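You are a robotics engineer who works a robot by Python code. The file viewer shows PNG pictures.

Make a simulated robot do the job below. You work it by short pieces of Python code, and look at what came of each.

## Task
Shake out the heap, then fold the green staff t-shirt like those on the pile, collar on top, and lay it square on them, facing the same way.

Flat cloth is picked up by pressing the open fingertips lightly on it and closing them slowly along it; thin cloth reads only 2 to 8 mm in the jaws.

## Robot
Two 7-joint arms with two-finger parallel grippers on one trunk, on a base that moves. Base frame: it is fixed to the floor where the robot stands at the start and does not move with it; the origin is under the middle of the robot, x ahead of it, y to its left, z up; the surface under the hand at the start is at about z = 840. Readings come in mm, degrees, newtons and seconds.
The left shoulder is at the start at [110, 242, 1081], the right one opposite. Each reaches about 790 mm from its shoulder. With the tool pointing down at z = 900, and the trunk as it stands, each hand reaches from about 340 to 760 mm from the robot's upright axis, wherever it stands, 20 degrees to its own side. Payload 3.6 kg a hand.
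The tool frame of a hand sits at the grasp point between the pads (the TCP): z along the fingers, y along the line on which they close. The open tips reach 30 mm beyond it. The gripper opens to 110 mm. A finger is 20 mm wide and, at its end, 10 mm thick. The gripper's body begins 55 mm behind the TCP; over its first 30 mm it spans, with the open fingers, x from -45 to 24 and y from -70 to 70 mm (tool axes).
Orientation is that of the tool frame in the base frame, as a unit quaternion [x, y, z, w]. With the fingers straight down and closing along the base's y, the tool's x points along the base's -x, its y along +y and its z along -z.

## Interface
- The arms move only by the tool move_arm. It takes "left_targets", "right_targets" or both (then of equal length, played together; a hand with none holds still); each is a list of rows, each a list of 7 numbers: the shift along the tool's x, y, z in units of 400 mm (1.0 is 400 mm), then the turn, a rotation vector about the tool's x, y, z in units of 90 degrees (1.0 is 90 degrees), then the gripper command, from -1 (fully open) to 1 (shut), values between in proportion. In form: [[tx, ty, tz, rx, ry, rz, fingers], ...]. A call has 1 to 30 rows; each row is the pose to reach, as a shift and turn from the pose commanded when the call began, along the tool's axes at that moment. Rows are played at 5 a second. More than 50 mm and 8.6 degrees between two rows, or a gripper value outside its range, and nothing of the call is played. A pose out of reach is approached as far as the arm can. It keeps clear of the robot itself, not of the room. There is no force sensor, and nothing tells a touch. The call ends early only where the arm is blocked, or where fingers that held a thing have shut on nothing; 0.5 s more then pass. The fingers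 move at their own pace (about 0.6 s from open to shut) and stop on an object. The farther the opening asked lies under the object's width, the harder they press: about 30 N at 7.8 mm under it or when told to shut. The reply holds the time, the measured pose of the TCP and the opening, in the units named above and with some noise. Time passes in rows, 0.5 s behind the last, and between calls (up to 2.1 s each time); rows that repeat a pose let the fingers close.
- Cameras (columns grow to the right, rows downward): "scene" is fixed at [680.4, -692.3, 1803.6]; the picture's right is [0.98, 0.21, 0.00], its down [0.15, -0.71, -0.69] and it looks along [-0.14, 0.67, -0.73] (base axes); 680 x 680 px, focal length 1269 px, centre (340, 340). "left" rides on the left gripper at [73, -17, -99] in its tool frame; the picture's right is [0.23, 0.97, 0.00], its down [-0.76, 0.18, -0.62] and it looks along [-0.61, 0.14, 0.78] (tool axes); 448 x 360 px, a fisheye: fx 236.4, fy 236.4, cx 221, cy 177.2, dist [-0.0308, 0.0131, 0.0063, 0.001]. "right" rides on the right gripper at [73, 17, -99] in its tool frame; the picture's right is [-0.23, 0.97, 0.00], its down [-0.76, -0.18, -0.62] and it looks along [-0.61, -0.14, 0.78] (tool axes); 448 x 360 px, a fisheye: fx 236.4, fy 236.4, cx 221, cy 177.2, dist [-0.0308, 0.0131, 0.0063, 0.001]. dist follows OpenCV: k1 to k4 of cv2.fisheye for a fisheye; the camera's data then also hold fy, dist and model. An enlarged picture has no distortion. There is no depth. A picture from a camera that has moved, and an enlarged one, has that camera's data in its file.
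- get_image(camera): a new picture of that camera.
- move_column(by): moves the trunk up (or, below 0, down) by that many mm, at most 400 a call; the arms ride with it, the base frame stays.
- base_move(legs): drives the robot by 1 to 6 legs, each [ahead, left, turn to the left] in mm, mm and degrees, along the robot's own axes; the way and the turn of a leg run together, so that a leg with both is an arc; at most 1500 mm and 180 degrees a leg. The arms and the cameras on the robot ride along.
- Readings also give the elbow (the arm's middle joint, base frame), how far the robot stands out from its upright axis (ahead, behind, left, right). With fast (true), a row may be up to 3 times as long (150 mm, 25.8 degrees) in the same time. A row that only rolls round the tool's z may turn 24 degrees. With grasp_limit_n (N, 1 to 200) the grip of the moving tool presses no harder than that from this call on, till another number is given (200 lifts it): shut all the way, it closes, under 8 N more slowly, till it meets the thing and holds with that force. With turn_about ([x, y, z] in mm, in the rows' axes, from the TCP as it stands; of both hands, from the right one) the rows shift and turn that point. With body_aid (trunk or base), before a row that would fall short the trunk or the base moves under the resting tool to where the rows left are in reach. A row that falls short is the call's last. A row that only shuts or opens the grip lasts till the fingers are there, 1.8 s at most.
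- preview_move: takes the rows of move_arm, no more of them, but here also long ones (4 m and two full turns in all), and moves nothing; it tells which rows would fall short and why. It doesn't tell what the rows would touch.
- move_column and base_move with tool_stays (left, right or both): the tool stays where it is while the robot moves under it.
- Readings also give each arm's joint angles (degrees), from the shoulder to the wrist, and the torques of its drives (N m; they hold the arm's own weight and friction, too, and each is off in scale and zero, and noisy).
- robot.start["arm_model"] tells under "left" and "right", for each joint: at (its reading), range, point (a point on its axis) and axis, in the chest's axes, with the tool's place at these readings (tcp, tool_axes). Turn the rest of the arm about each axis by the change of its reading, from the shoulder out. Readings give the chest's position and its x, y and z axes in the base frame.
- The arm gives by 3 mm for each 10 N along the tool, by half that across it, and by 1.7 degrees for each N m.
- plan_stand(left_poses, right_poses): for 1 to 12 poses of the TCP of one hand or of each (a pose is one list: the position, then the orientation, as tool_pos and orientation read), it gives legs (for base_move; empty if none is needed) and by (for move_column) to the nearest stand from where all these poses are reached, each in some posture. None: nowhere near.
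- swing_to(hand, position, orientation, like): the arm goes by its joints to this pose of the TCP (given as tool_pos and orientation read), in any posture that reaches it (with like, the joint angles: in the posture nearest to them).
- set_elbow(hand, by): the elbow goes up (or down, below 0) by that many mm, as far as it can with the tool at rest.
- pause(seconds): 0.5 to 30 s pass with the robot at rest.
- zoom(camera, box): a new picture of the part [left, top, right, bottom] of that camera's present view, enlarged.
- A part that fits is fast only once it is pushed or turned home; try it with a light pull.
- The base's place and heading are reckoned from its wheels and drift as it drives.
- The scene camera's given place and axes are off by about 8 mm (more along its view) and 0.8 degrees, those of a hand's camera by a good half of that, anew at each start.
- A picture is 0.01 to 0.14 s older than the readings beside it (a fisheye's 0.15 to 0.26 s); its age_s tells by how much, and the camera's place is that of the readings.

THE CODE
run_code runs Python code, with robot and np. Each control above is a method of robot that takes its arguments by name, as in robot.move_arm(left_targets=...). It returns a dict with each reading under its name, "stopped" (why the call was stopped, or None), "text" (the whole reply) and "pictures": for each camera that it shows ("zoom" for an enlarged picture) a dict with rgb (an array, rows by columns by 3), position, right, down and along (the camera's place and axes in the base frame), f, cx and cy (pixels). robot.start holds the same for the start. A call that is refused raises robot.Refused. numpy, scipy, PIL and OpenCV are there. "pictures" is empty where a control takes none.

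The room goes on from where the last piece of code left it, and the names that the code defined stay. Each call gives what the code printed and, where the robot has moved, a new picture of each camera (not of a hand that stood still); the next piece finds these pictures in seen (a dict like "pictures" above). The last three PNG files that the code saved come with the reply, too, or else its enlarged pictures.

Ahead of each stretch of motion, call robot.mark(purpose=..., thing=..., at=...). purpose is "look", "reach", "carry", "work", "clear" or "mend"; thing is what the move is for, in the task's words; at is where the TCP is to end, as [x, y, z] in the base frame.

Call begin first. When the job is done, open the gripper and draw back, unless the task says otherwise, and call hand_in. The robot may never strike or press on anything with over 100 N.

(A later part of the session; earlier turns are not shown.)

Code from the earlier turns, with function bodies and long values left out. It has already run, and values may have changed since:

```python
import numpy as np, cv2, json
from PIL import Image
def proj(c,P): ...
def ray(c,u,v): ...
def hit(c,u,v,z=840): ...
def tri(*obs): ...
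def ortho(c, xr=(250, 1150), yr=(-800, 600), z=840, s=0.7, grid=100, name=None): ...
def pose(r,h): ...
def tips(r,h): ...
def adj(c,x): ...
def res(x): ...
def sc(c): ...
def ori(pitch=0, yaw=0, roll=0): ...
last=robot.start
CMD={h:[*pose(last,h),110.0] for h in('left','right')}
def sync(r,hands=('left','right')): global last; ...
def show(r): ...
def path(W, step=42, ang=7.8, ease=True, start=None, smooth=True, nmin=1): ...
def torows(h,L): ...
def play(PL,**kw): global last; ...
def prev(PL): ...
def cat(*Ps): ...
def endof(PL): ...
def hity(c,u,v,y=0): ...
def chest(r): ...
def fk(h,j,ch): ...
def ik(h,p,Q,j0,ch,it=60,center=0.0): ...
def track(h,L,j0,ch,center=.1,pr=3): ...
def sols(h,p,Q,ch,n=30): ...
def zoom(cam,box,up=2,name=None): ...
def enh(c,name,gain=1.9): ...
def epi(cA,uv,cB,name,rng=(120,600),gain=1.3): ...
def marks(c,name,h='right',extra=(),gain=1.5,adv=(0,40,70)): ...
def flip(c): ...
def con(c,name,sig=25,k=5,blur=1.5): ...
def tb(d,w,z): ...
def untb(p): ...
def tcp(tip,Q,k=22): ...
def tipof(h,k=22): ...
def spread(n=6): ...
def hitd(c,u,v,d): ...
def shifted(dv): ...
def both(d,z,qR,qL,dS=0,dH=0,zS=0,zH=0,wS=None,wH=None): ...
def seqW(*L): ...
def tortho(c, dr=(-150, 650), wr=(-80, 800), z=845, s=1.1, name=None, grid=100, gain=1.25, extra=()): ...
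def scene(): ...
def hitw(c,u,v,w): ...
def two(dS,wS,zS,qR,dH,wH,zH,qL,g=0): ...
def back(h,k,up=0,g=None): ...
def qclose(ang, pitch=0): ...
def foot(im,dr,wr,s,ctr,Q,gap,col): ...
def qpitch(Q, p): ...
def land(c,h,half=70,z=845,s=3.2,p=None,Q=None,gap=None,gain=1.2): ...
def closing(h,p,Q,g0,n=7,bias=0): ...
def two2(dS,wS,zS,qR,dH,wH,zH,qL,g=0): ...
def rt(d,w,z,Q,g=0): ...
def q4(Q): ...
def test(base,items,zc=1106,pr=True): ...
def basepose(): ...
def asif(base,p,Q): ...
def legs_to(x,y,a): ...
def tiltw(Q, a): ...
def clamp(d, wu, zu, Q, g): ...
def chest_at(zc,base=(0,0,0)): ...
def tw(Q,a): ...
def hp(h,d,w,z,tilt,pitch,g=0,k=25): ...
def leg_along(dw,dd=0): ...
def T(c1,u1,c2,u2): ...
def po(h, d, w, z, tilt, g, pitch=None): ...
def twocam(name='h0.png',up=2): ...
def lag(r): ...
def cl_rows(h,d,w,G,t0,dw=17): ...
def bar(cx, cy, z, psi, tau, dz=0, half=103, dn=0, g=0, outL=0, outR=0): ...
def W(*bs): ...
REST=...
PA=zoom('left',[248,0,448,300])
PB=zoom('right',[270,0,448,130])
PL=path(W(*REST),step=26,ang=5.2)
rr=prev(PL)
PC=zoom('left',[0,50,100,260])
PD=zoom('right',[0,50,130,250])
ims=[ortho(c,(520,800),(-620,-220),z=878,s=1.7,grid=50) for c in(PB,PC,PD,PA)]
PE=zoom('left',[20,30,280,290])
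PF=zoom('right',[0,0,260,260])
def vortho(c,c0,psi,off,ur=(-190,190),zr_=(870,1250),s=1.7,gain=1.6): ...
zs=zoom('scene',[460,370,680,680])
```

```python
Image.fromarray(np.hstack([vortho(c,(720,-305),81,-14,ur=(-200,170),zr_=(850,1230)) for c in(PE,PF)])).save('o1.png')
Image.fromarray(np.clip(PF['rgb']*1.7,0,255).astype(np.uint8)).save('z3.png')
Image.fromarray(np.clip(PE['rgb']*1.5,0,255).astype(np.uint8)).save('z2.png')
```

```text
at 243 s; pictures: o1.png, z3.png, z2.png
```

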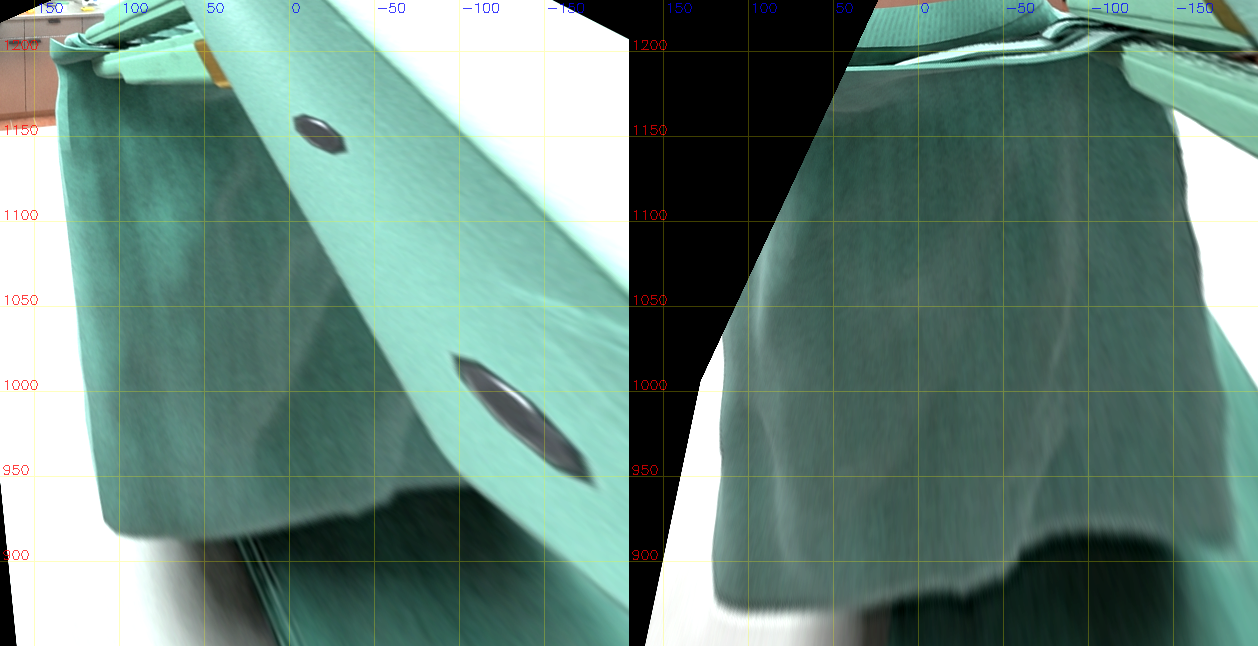

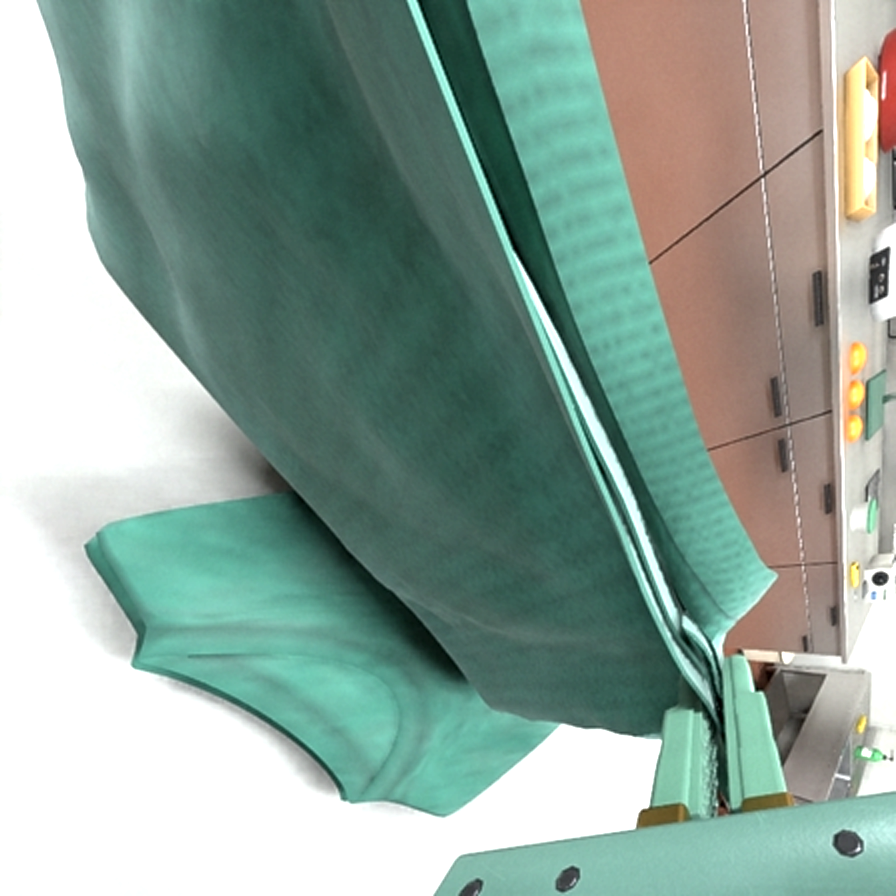

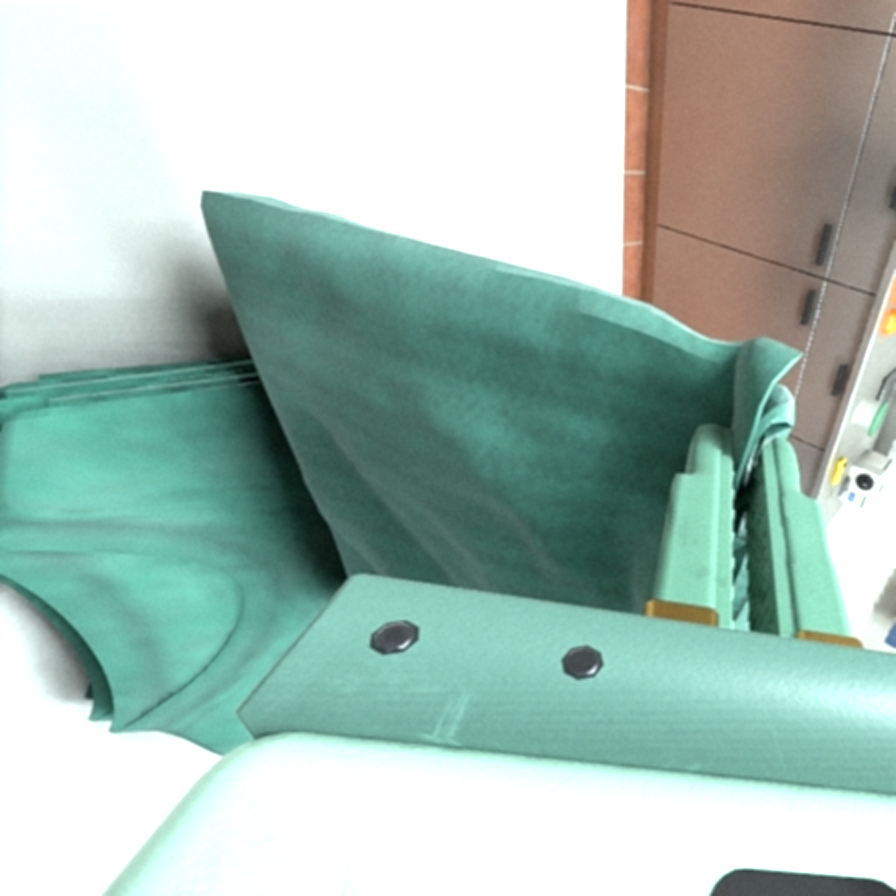

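```python
PSI=81.4
N0=np.array([562.,-404.]); AX=np.array([np.cos(np.radians(PSI-90)),np.sin(np.radians(PSI-90))]); UX=np.array([-AX[1],AX[0]])
def pb(a,u,z,tau,**k):
    c=N0+a*AX+u*UX; return bar(c[0],c[1],z,PSI,tau,**k)
def pp(a,u,z): c=N0+a*AX+u*UX; return np.array([c[0],c[1],z])
def unp(p): q=np.array(p[:2])-N0; return np.array([q@AX,q@UX,p[2]])
base=(92,-324,-8.6); jl=last['left_joint angles']; jr=last['right_joint angles']
for a,z,t in((368,1190,70),(368,1166,66),(270,1095,58),(200,1025,52),(130,952,50),(80,897,50)):
    b=pb(a,10,z,t); test(base,[('left',b['left'][0],b['left'][1],jl),('right',b['right'][0],b['right'][1],jr)])
robot.mark(purpose='carry',thing='folded green staff t-shirt',at=[686.,-522.,1220.])
r=robot.base_move(legs=legs_to(*base)); sync(r); CMD['left'][2]=0; CMD['right'][2]=0; show(r)
print([np.round(unp(tipof(h,30))) for h in('left','right')])
```

```text
(92, -324, -8.6) 1106 l [111, 5, -64, 44, 51, -67, -30] e0/0 el[534, -143, 1155] | r [127, 6, -109, 44, -128, 51, -47] e0/0 el[442, -627, 1219]
(92, -324, -8.6) 1106 l [110, 5, -63, 43, 54, -69, -31] e0/0 el[534, -148, 1150] | r [126, 5, -108, 42, -125, 53, -51] e0/0 el[446, -623, 1212]
(92, -324, -8.6) 1106 l [100, 19, -65, 82, 64, -96, -7] e0/0 el[540, -67, 1099] | r [132, 19, -114, 82, -135, 65, -31] e0/0 el[412, -697, 1238]
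(92, -324, -8.6) 1106 l [96, 27, -70, 101, 71, -106, 9] e0/0 el[532, -30, 1074] | r [133, 24, -117, 100, -141, 71, -20] e0/0 el[402, -720, 1234]
(92, -324, -8.6) 1106 l [90, 32, -77, 117, 70, -112, 24] e0/0 el[520, -2, 1044] | r [131, 25, -123, 117, -153, 77, -4] e0/0 el[404, -726, 1224]
(92, -324, -8.6) 1106 l [85, 34, -84, 126, 63, -115, 34] e0/0 el[510, 9, 1017] | r [130, 20, -131, 126, -164, 82, 11] e0/0 el[418, -705, 1219]
t 244.9 stopped: None base [92.8, -317.8, -8.4] chest [175.8, -333.8, 1106.1] trunk [-219.0, 544.0] out [650.0, 310.0, 410.0, 430.0]
  left [ 718.1 -320.3 1206.5] z [ 0.85 -0.09 -0.53] y [ 0.52 -0.08  0.85] gap 6.7 j [114.3, 22.3, -65.1, 98.3, 89.8, -123.4, 15.9] el [532.0, -48.9, 1170.9]
  right [ 687.1 -522.2 1220.4] z [ 0.84 -0.13 -0.53] y [ 0.53 -0.08  0.85] gap 5.9 j [151.1, 26.5, -111.0, 98.3, -126.2, 79.2, -35.8] el [342.1, -719.9, 1310.8]
[array([ 167.,  107., 1191.]), array([ 167.,  -98., 1204.])]
at 245 s; pictures: scene, right, left
```

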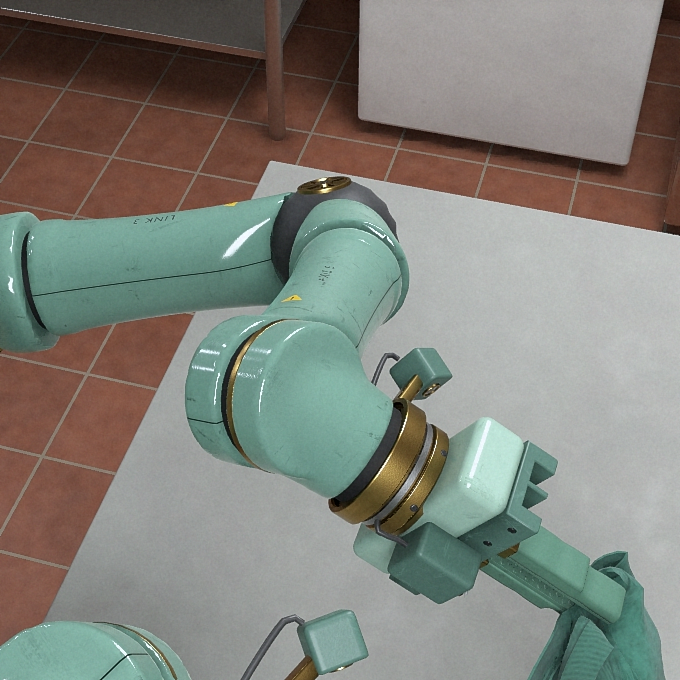

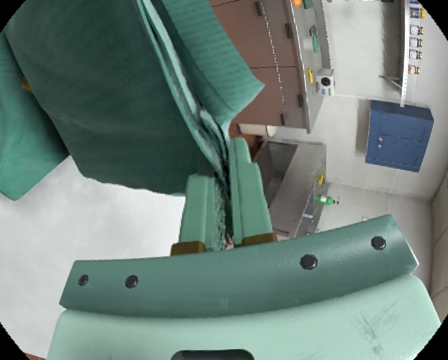

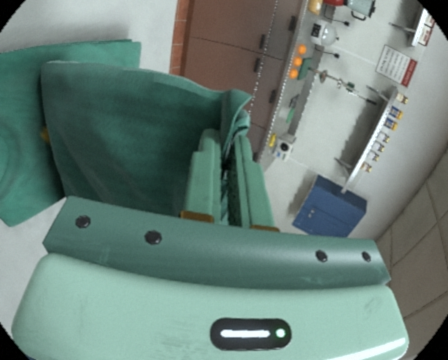

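```python
def portho(c,ar=(-50,420),ur=(-200,200),z=886,s=1.6,gain=1.3,grid=50,box=True,name=None):
    Wd=int((ur[1]-ur[0])*s); Hh=int((ar[1]-ar[0])*s)
    U,A=np.meshgrid(ur[1]-(np.arange(Wd)+.5)/s,ar[1]-(np.arange(Hh)+.5)/s)
    P=np.concatenate([N0+A[...,None]*AX+U[...,None]*UX,np.full(A.shape+(1,),float(z))],-1)
    uv=proj(c,P).astype(np.float32); im=cv2.remap(np.ascontiguousarray(c['rgb']),uv[...,0],uv[...,1],cv2.INTER_CUBIC)
    im=np.clip(im*float(gain),0,255).astype(np.uint8); ov=im.copy(); px=lambda a,u:(int((ur[1]-u)*s),int((ar[1]-a)*s))
    As=range(int(np.ceil(ar[0]/grid))*grid,int(ar[1])+1,grid); Us=range(int(np.ceil(ur[0]/grid))*grid,int(ur[1])+1,grid)
    for a in As: cv2.line(ov,px(a,ur[0]),px(a,ur[1]),(255,255,0),1)
    for u in Us: cv2.line(ov,px(ar[0],u),px(ar[1],u),(255,255,0),1)
    im=cv2.addWeighted(im,.8,ov,.2,0)
    for a in As: cv2.putText(im,str(a),(2,px(a,0)[1]-2),0,.45,(255,0,0),1)
    for u in Us: cv2.putText(im,str(u),(px(0,u)[0]+2,12),0,.45,(0,0,255),1)
    if box:
        for a,u in((31,141),(31,-141),(357,141),(357,-141),(0,74),(0,-74)): cv2.circle(im,px(a,u),3,(255,0,0),-1)
    if name: Image.fromarray(im).save(name)
    return im
PE=zoom('left',[0,20,240,260]); PF=zoom('right',[0,0,220,220])
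Image.fromarray(np.hstack([portho(c) for c in(PE,PF)])).save('o1.png')
print([np.round(unp(c['position'])) for c in(PE,PF)])
```

```text
[array([  48.,  175., 1246.]), array([  68.,  -24., 1287.])]
at 246 s; pictures: o1.png
```

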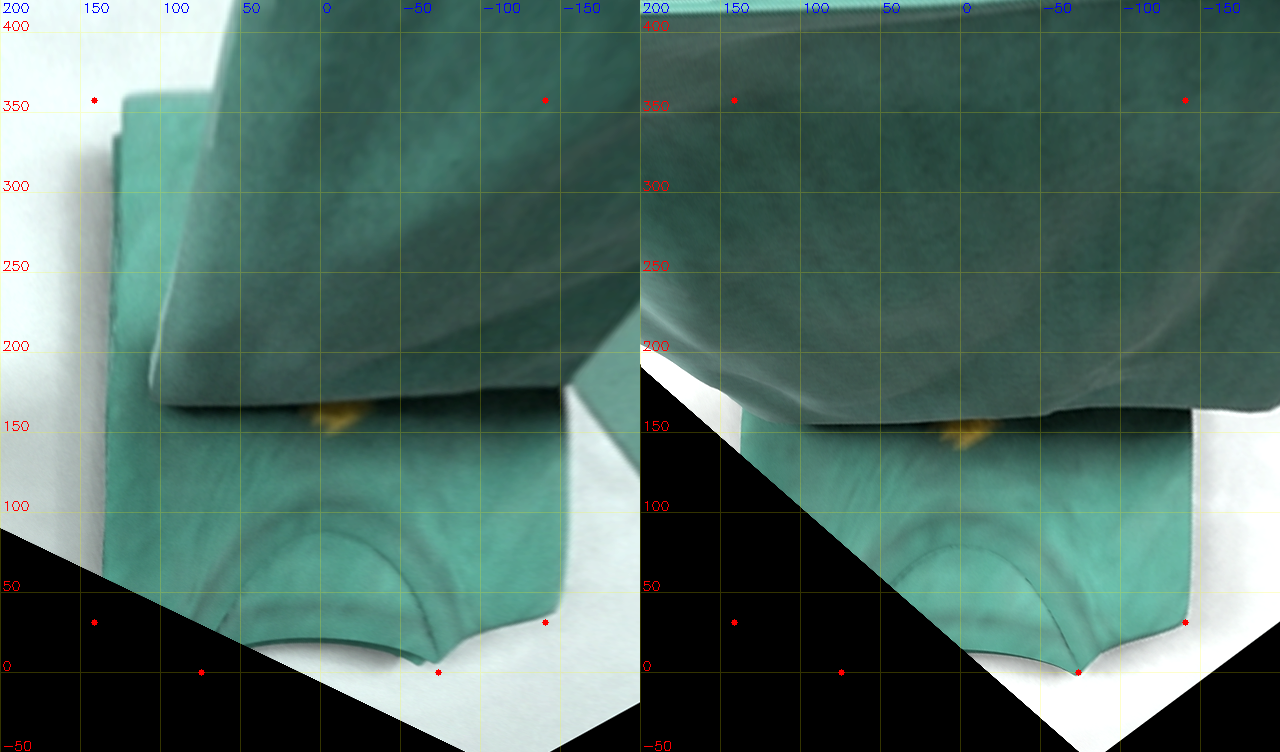

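```python
B=pb(366,2,1192,66,dz=0)
robot.mark(purpose='carry',thing='folded green staff t-shirt',at=[float(v) for v in B['right'][0]])
PL=path(W(pb(260,3,1199,61,dz=4),B),step=22,ang=5); rr=prev(PL)
if 'every row' in rr['text']:
    r=play(PL); show(r); print(lag(r))
    PE=zoom('left',[0,20,240,260]); PF=zoom('right',[0,0,220,220])
    Image.fromarray(np.hstack([portho(c,ar=(130,480)) for c in(PE,PF)])).save('o1.png')
    print([np.round(unp(c['position'])) for c in(PE,PF)])
    c0=pp(366,2,0); Image.fromarray(np.hstack([vortho(c,c0,PSI,-19,ur=(-200,170),zr_=(850,1230)) for c in(PE,PF)])).save('o2.png')
```

```text
11 rows: every row is in reach
t 249.3 stopped: None base [92.8, -317.8, -8.4] chest [176.2, -334.5, 1106.2] trunk [-219.0, 544.0] out [850.0, 310.0, 310.0, 320.0]
  left [ 912.9 -351.  1203.6] z [ 0.9  -0.13 -0.41] y [ 0.4  -0.06  0.91] gap 6.7 j [113.8, 1.6, -64.2, 37.7, 56.5, -69.6, -32.7] el [529.1, -161.2, 1170.9]
  right [ 881.5 -555.3 1204.2] z [ 0.9  -0.14 -0.41] y [ 0.4  -0.06  0.91] gap 5.9 j [127.7, 6.5, -106.8, 41.9, -122.7, 54.8, -55.2] el [443.0, -627.0, 1224.0]
{'left': [0.4, -0.2, -0.6, 6.7], 'right': [-0.2, -0.8, -0.0, 5.9]}
[array([ 242.,  177., 1228.]), array([ 256.,  -28., 1260.])]
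at 249 s; pictures: scene, right, left, o1.png, o2.png
```

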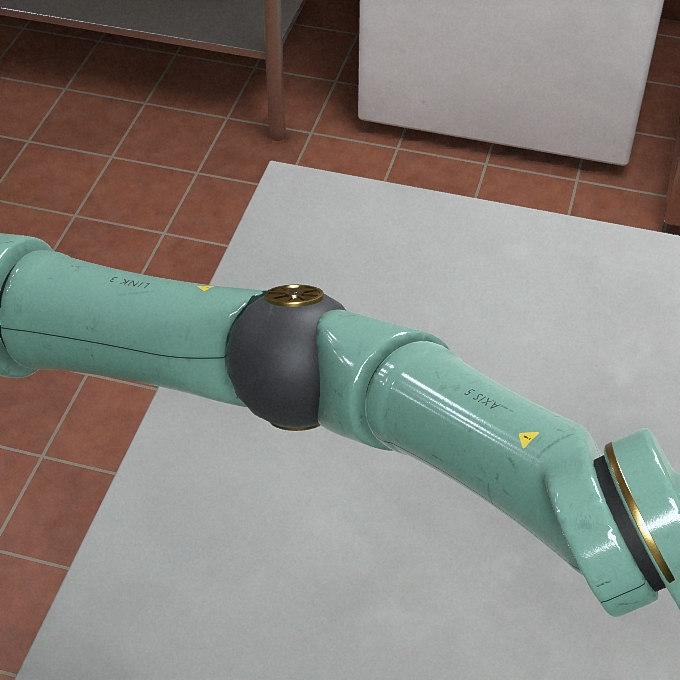

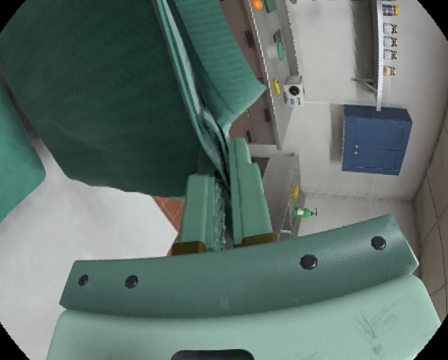

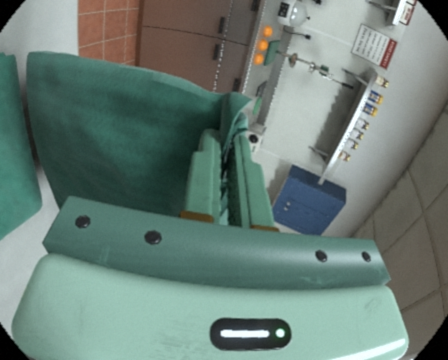

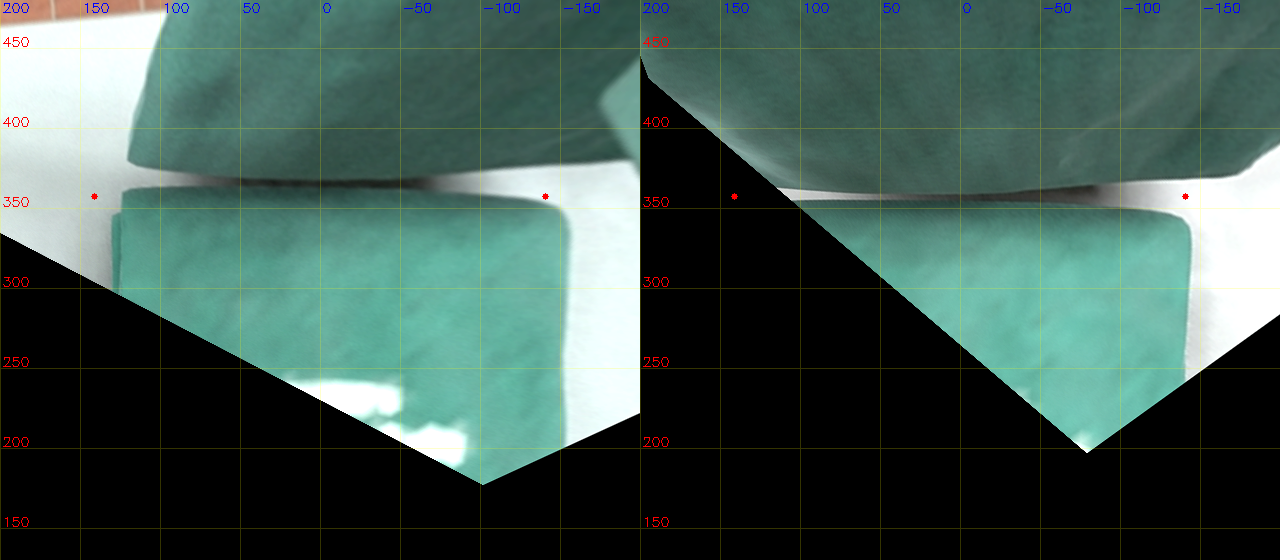

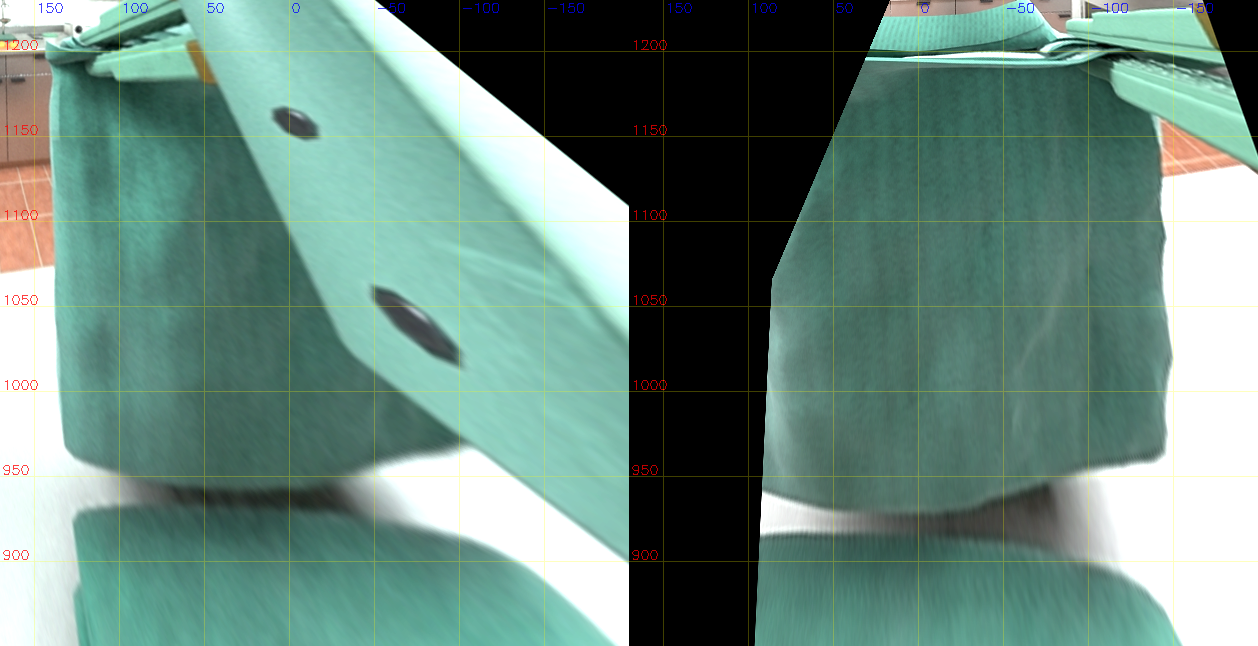

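```python
LAY=[pb(362,9,1166,65),pb(335,9,1143,63),pb(272,8,1088,58),pb(203,6,1019,52),pb(135,4,951,47),pb(103,3,920,45)]
FIN=pb(80,2,898,45)
r0=prev(path(W(*LAY,FIN),step=22,ang=5))
robot.mark(purpose='carry',thing='folded green staff t-shirt onto the pile',at=[float(v) for v in FIN['right'][0]])
PL=path(W(*LAY),step=20,ang=5); rr=prev(PL)
if 'every row' in rr['text'] and 'every row' in r0['text']:
    r=play(PL); show(r); print(lag(r))
    PE=zoom('left',[0,0,330,300],name='z2.png'); PF=zoom('right',[0,0,330,300],name='z3.png')
    print([np.round(unp(c['position'])) for c in(PE,PF)])
```

```text
20 rows: every row is in reach
20 rows: every row is in reach
t 254.7 stopped: None base [92.8, -317.8, -8.4] chest [176.1, -334.4, 1106.1] trunk [-219.0, 544.0] out [590.0, 310.0, 440.0, 440.0]
  left [ 658.  -311.5  941.4] z [ 0.7  -0.11 -0.71] y [ 0.7  -0.11  0.7 ] gap 6.7 j [85.1, 30.2, -75.1, 119.5, 73.8, -118.1, 28.4] el [519.0, -8.1, 1020.9]
  right [ 628.2 -515.3  941.7] z [ 0.7  -0.11 -0.71] y [ 0.7  -0.11  0.71] gap 5.9 j [127.7, 27.7, -122.3, 121.1, -152.8, 79.7, -5.0] el [406.0, -737.9, 1207.0]
{'left': [-0.7, -0.1, 0.2, 6.7], 'right': [0.3, -0.2, 0.5, 5.9]}
[array([  0., 178., 999.]), array([  25.,  -26., 1024.])]
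at 255 s; pictures: scene, right, left, z2.png, z3.png
```

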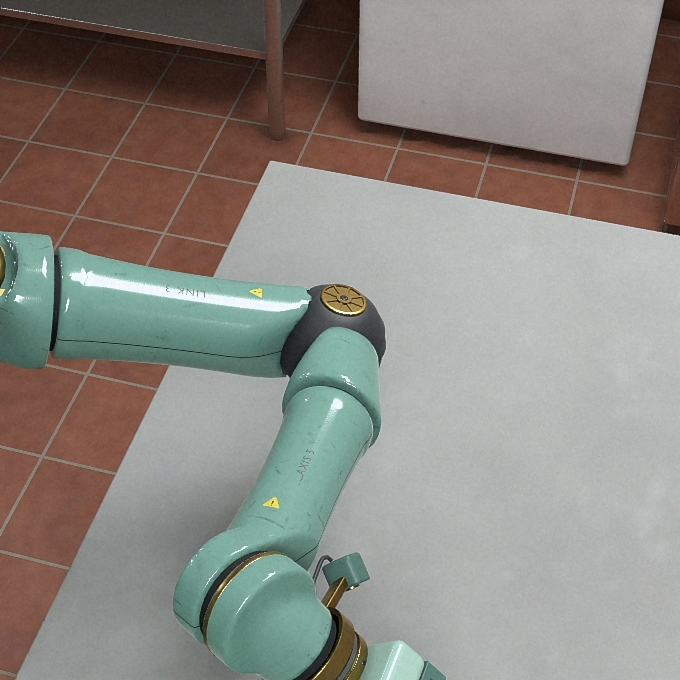

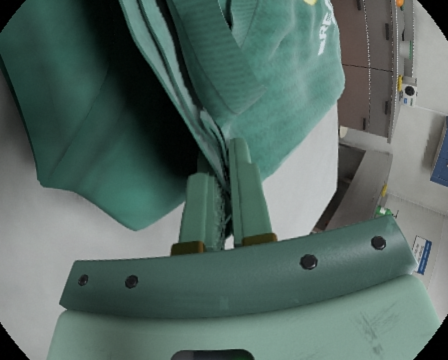

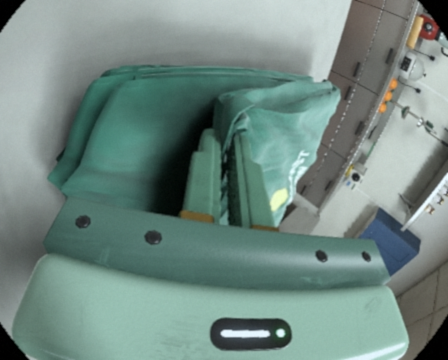

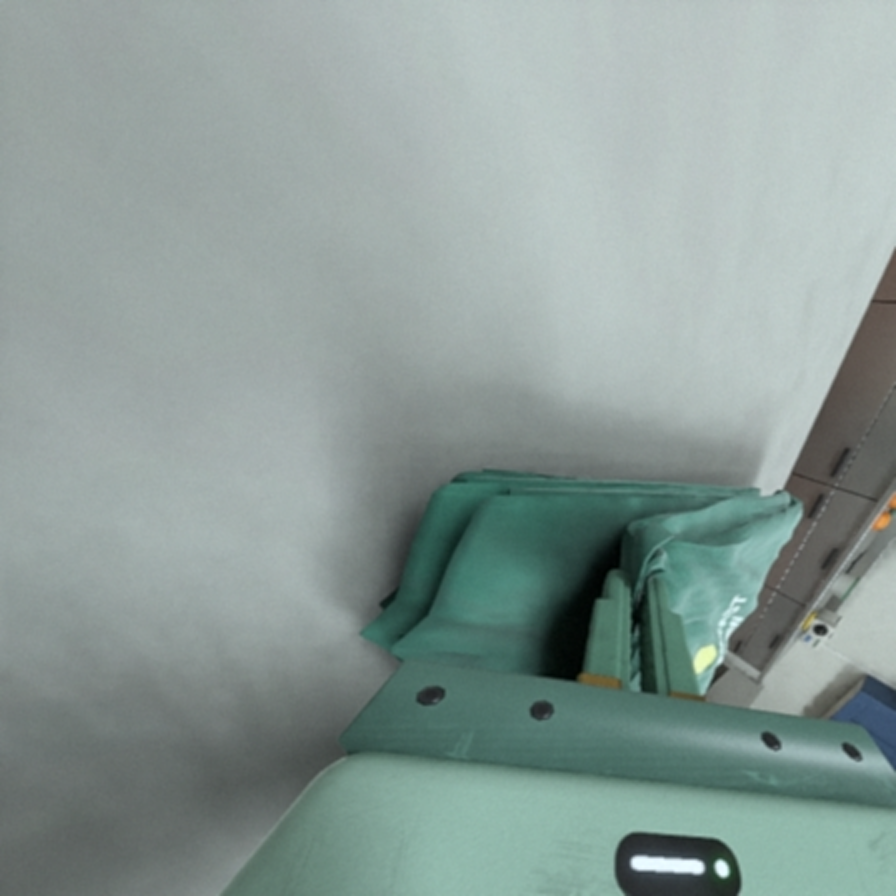

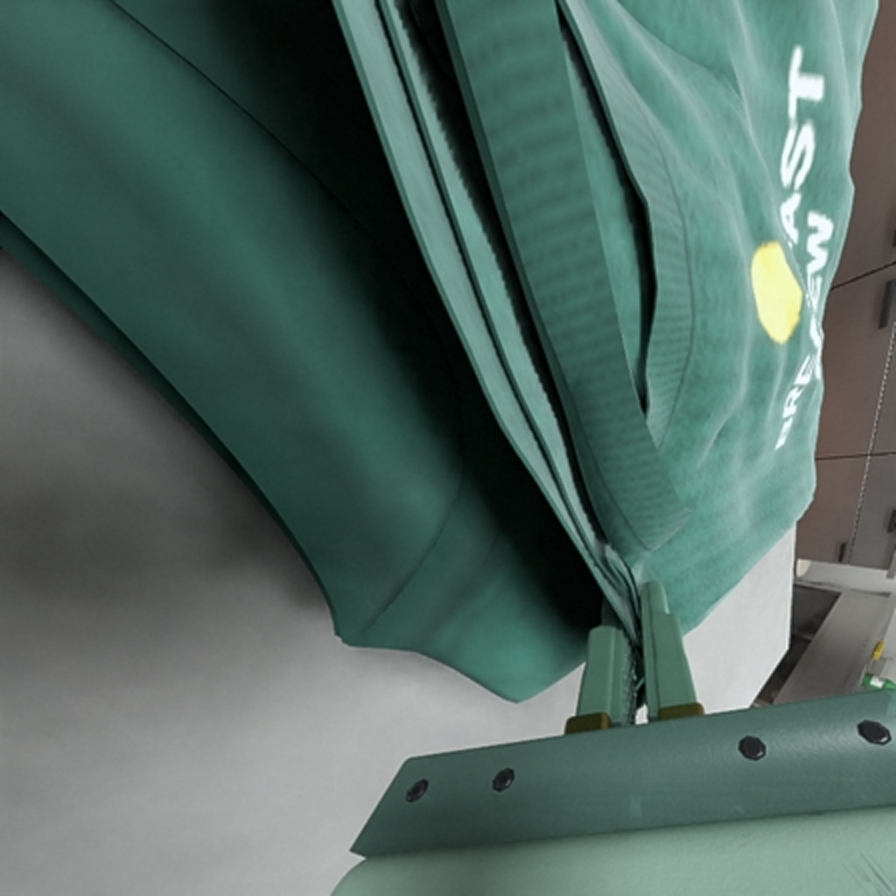

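```python
PG=zoom('left',[30,40,360,230]); PH=zoom('right',[0,0,360,250])
Image.fromarray(np.hstack([portho(c,ar=(-40,420),z=880,gain=1.4) for c in(PG,PH)])).save('o1.png')
z_a=zoom('left',[200,50,350,200]); Image.fromarray(np.rot90(np.clip(z_a['rgb']*1.2,0,255).astype(np.uint8),1)).save('z2.png')
z_b=zoom('left',[40,50,220,230]); Image.fromarray(np.rot90(np.clip(z_b['rgb']*1.3,0,255).astype(np.uint8),1)).save('z3.png')
```

```text
at 255 s; pictures: o1.png, z2.png, z3.png
```

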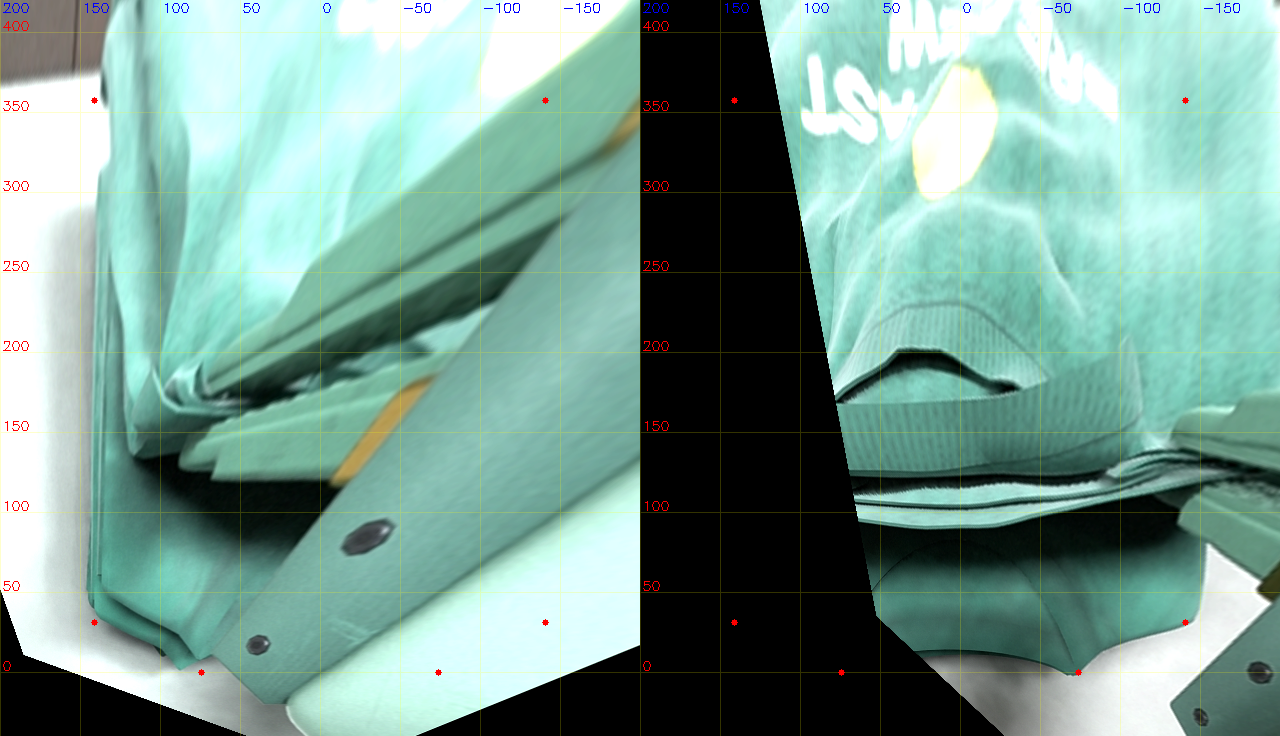

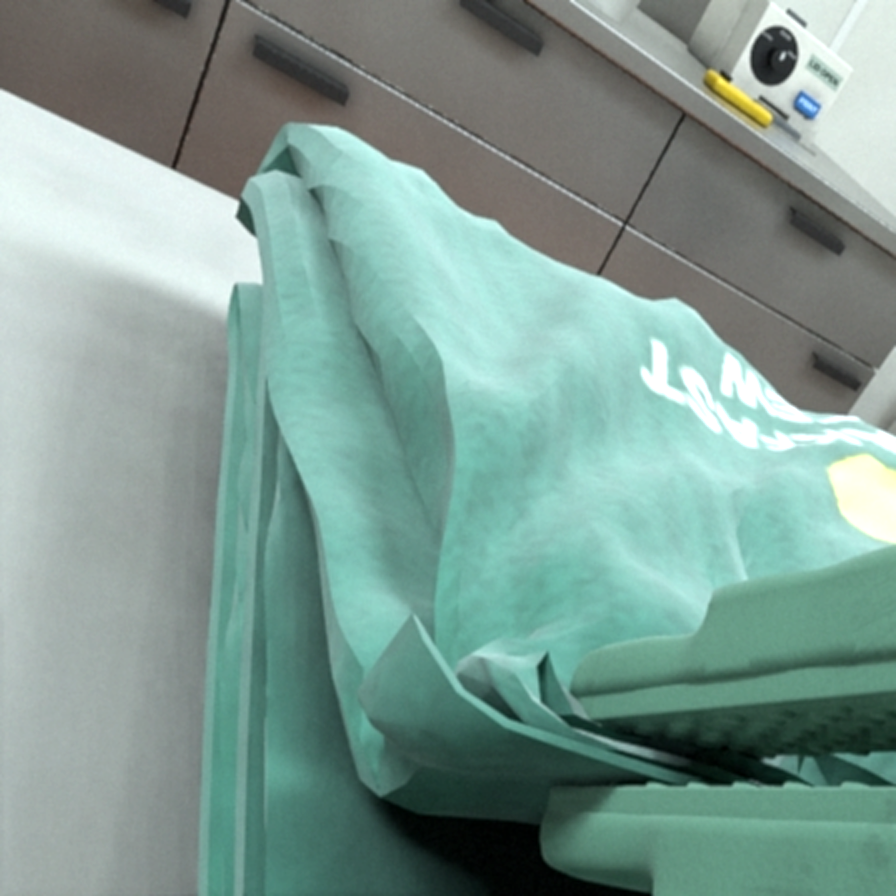

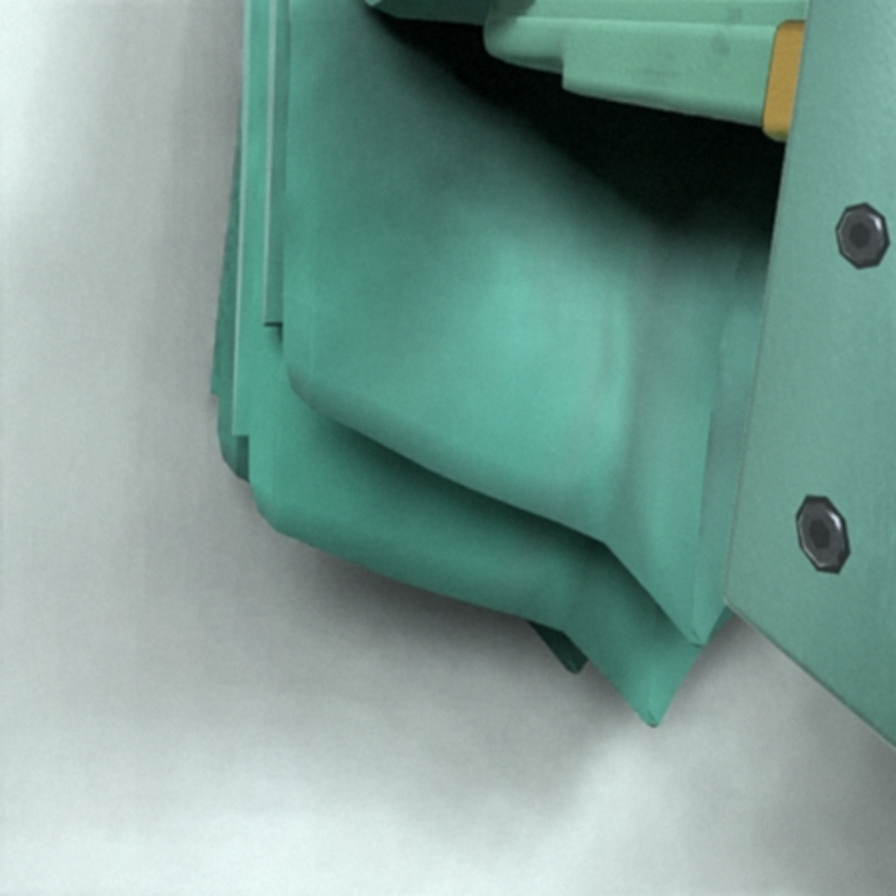

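```python
FIN=pb(76,1,898,48)
robot.mark(purpose='carry',thing='folded green staff t-shirt onto the pile',at=[float(v) for v in FIN['right'][0]])
PL=path(W(FIN),step=14,ang=5); rr=prev(PL)
if 'every row' in rr['text']:
    r=play(PL); print(lag(r))
    def opened(b,g,g0=6):
        return {h:(p+Q.apply([0,1,0])*np.sign(Q.apply([0,1,0])[2])*(g-g0)/2,Q,g) for h,(p,Q,_) in b.items()}
    END=opened(pb(-5,1,915,42),32)
    robot.mark(purpose='clear',thing='folded green staff t-shirt',at=[float(v) for v in END['right'][0]])
    rows=[opened(FIN,16),opened(FIN,30),opened(pb(66,1,898,48),32),opened(pb(48,1,898,47),32),opened(pb(28,1,900,46),32),opened(pb(8,1,906,44),32),END]
    PL=W(*rows); rr=prev(PL)
    if 'every row' in rr['text']:
        r=play(PL); show(r); print(lag(r))
        PE=zoom('left',[100,30,400,260]); PF=zoom('right',[100,0,400,260])
        Image.fromarray(np.rot90(np.clip(PE['rgb']*1.2,0,255).astype(np.uint8),1)).save('z2.png'); Image.fromarray(np.rot90(np.clip(PF['rgb']*1.3,0,255).astype(np.uint8),1)).save('z3.png')
        print([np.round(unp(c['position'])) for c in(PE,PF)])
```

```text
4 rows: every row is in reach
{'left': [0.1, 0.1, 0.6, 7.0], 'right': [-0.1, 0.6, 0.7, 6.2]}
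7 rows: every row is in reach
t 258.3 stopped: None base [92.8, -317.8, -8.4] chest [176.0, -334.3, 1106.2] trunk [-219.0, 544.0] out [500.0, 310.0, 440.0, 440.0]
  left [ 562.  -298.9  946.8] z [ 0.66 -0.1  -0.75] y [ 0.74 -0.11  0.67] gap 32.8 j [89.1, 30.2, -79.7, 137.1, 93.9, -138.4, 56.5] el [523.2, -8.1, 1037.1]
  right [ 530.9 -502.6  946. ] z [ 0.66 -0.1  -0.74] y [ 0.73 -0.11  0.67] gap 33.3 j [132.4, 27.7, -121.3, 139.4, -153.5, 90.9, 2.7] el [396.2, -736.1, 1229.0]
{'left': [-0.3, -0.0, 0.8, 32.8], 'right': [-0.6, -0.1, 0.0, 33.3]}
[array([ -93.,  177., 1009.]), array([ -69.,  -28., 1031.])]
at 258 s; pictures: scene, right, left, z2.png, z3.png
```

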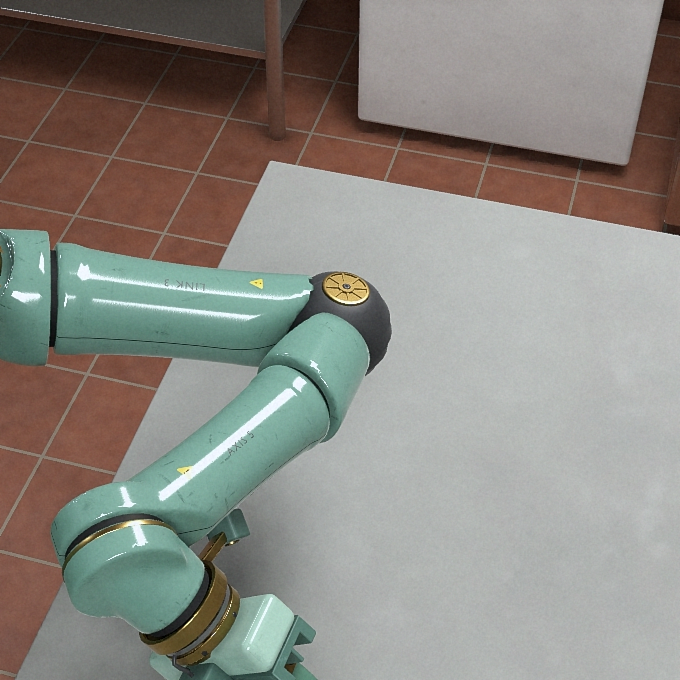

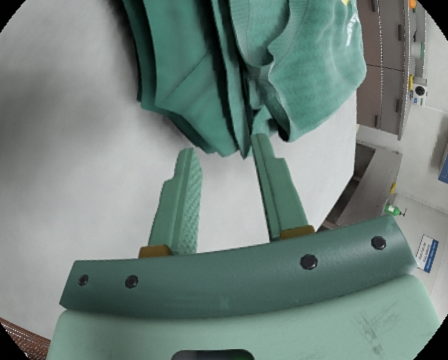

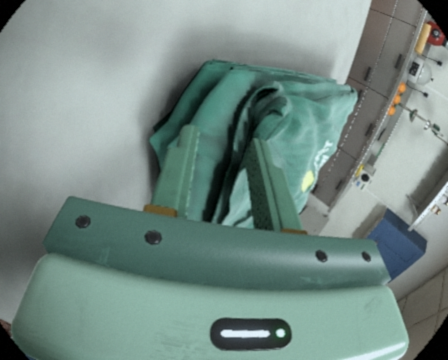

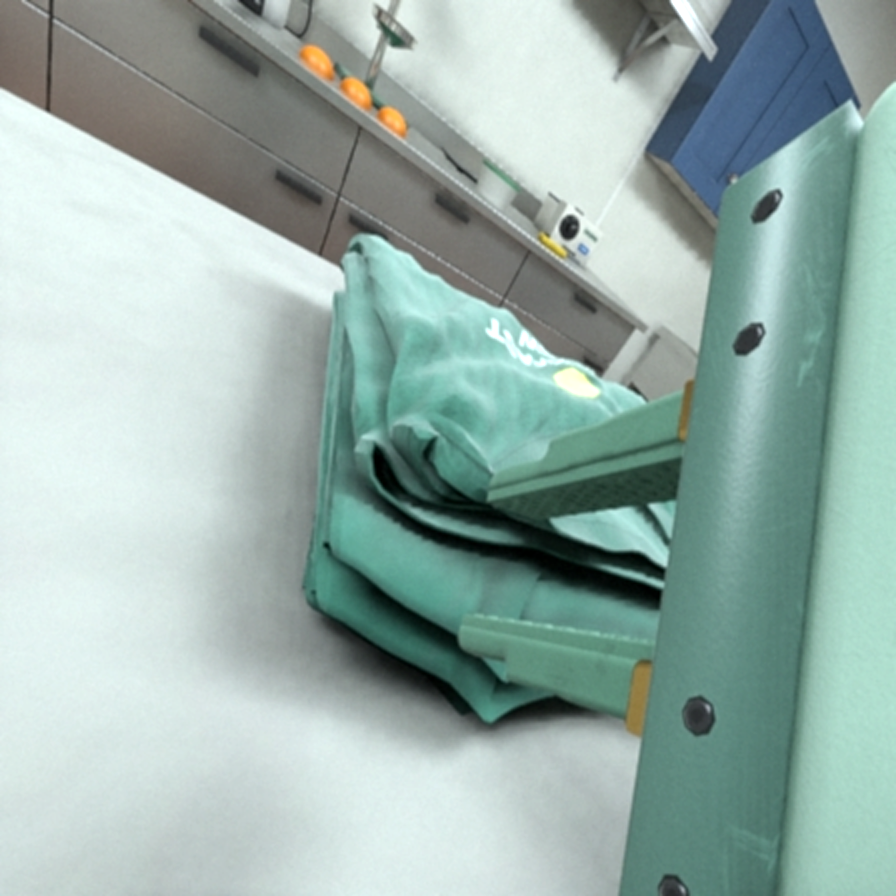

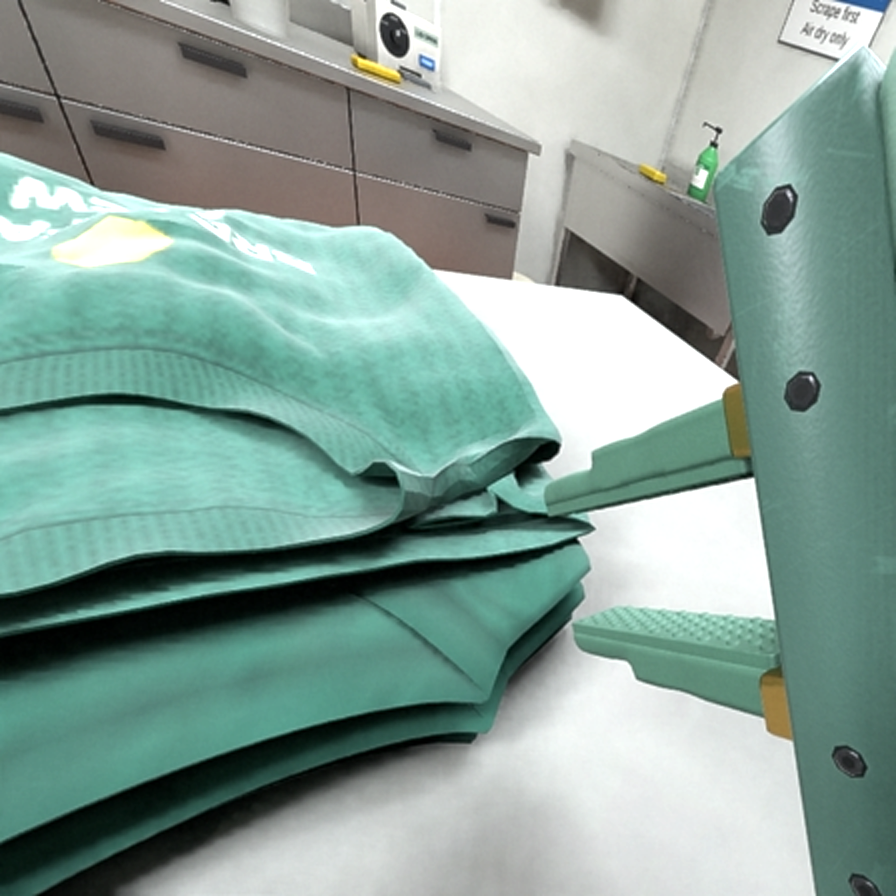

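```python
HOV=pb(120,1,1060,12,g=60)
robot.mark(purpose='look',thing='green staff t-shirt on the pile',at=[float(v) for v in HOV['right'][0]])
PL=path(W(pb(25,1,985,32,g=45),HOV),step=40,ang=7); rr=prev(PL)
if 'every row' in rr['text']:
    r=play(PL); show(r)
    L,Rr=twocam()
    PE=zoom('left',[60,20,400,300]); PF=zoom('right',[60,0,400,280])
    Image.fromarray(np.hstack([portho(c,ar=(-40,420),z=905,gain=1.2) for c in(PE,PF)])).save('o1.png')
    print([np.round(unp(c['position'])) for c in(PE,PF)])
```

```text
7 rows: every row is in reach
t 260.5 stopped: None base [92.8, -317.8, -8.4] chest [176.3, -334.4, 1105.2] trunk [-219.0, 544.0] out [640.0, 310.0, 390.0, 410.0]
  left [ 690.  -318.4 1089.8] z [ 0.2  -0.03 -0.98] y [ 0.97 -0.15  0.2 ] gap 61.0 j [111.9, 17.8, -69.4, 78.1, 135.7, -138.9, 21.5] el [538.0, -74.1, 1156.1]
  right [ 658.7 -521.8 1089.7] z [ 0.21 -0.03 -0.98] y [ 0.97 -0.15  0.21] gap 58.2 j [138.1, 21.4, -110.9, 80.7, -97.1, 98.5, -66.0] el [395.9, -700.9, 1263.9]
[array([  78.,  177., 1183.]), array([ 110.,  -29., 1190.])]
at 260 s; pictures: scene, right, left, h0.png, o1.png
```

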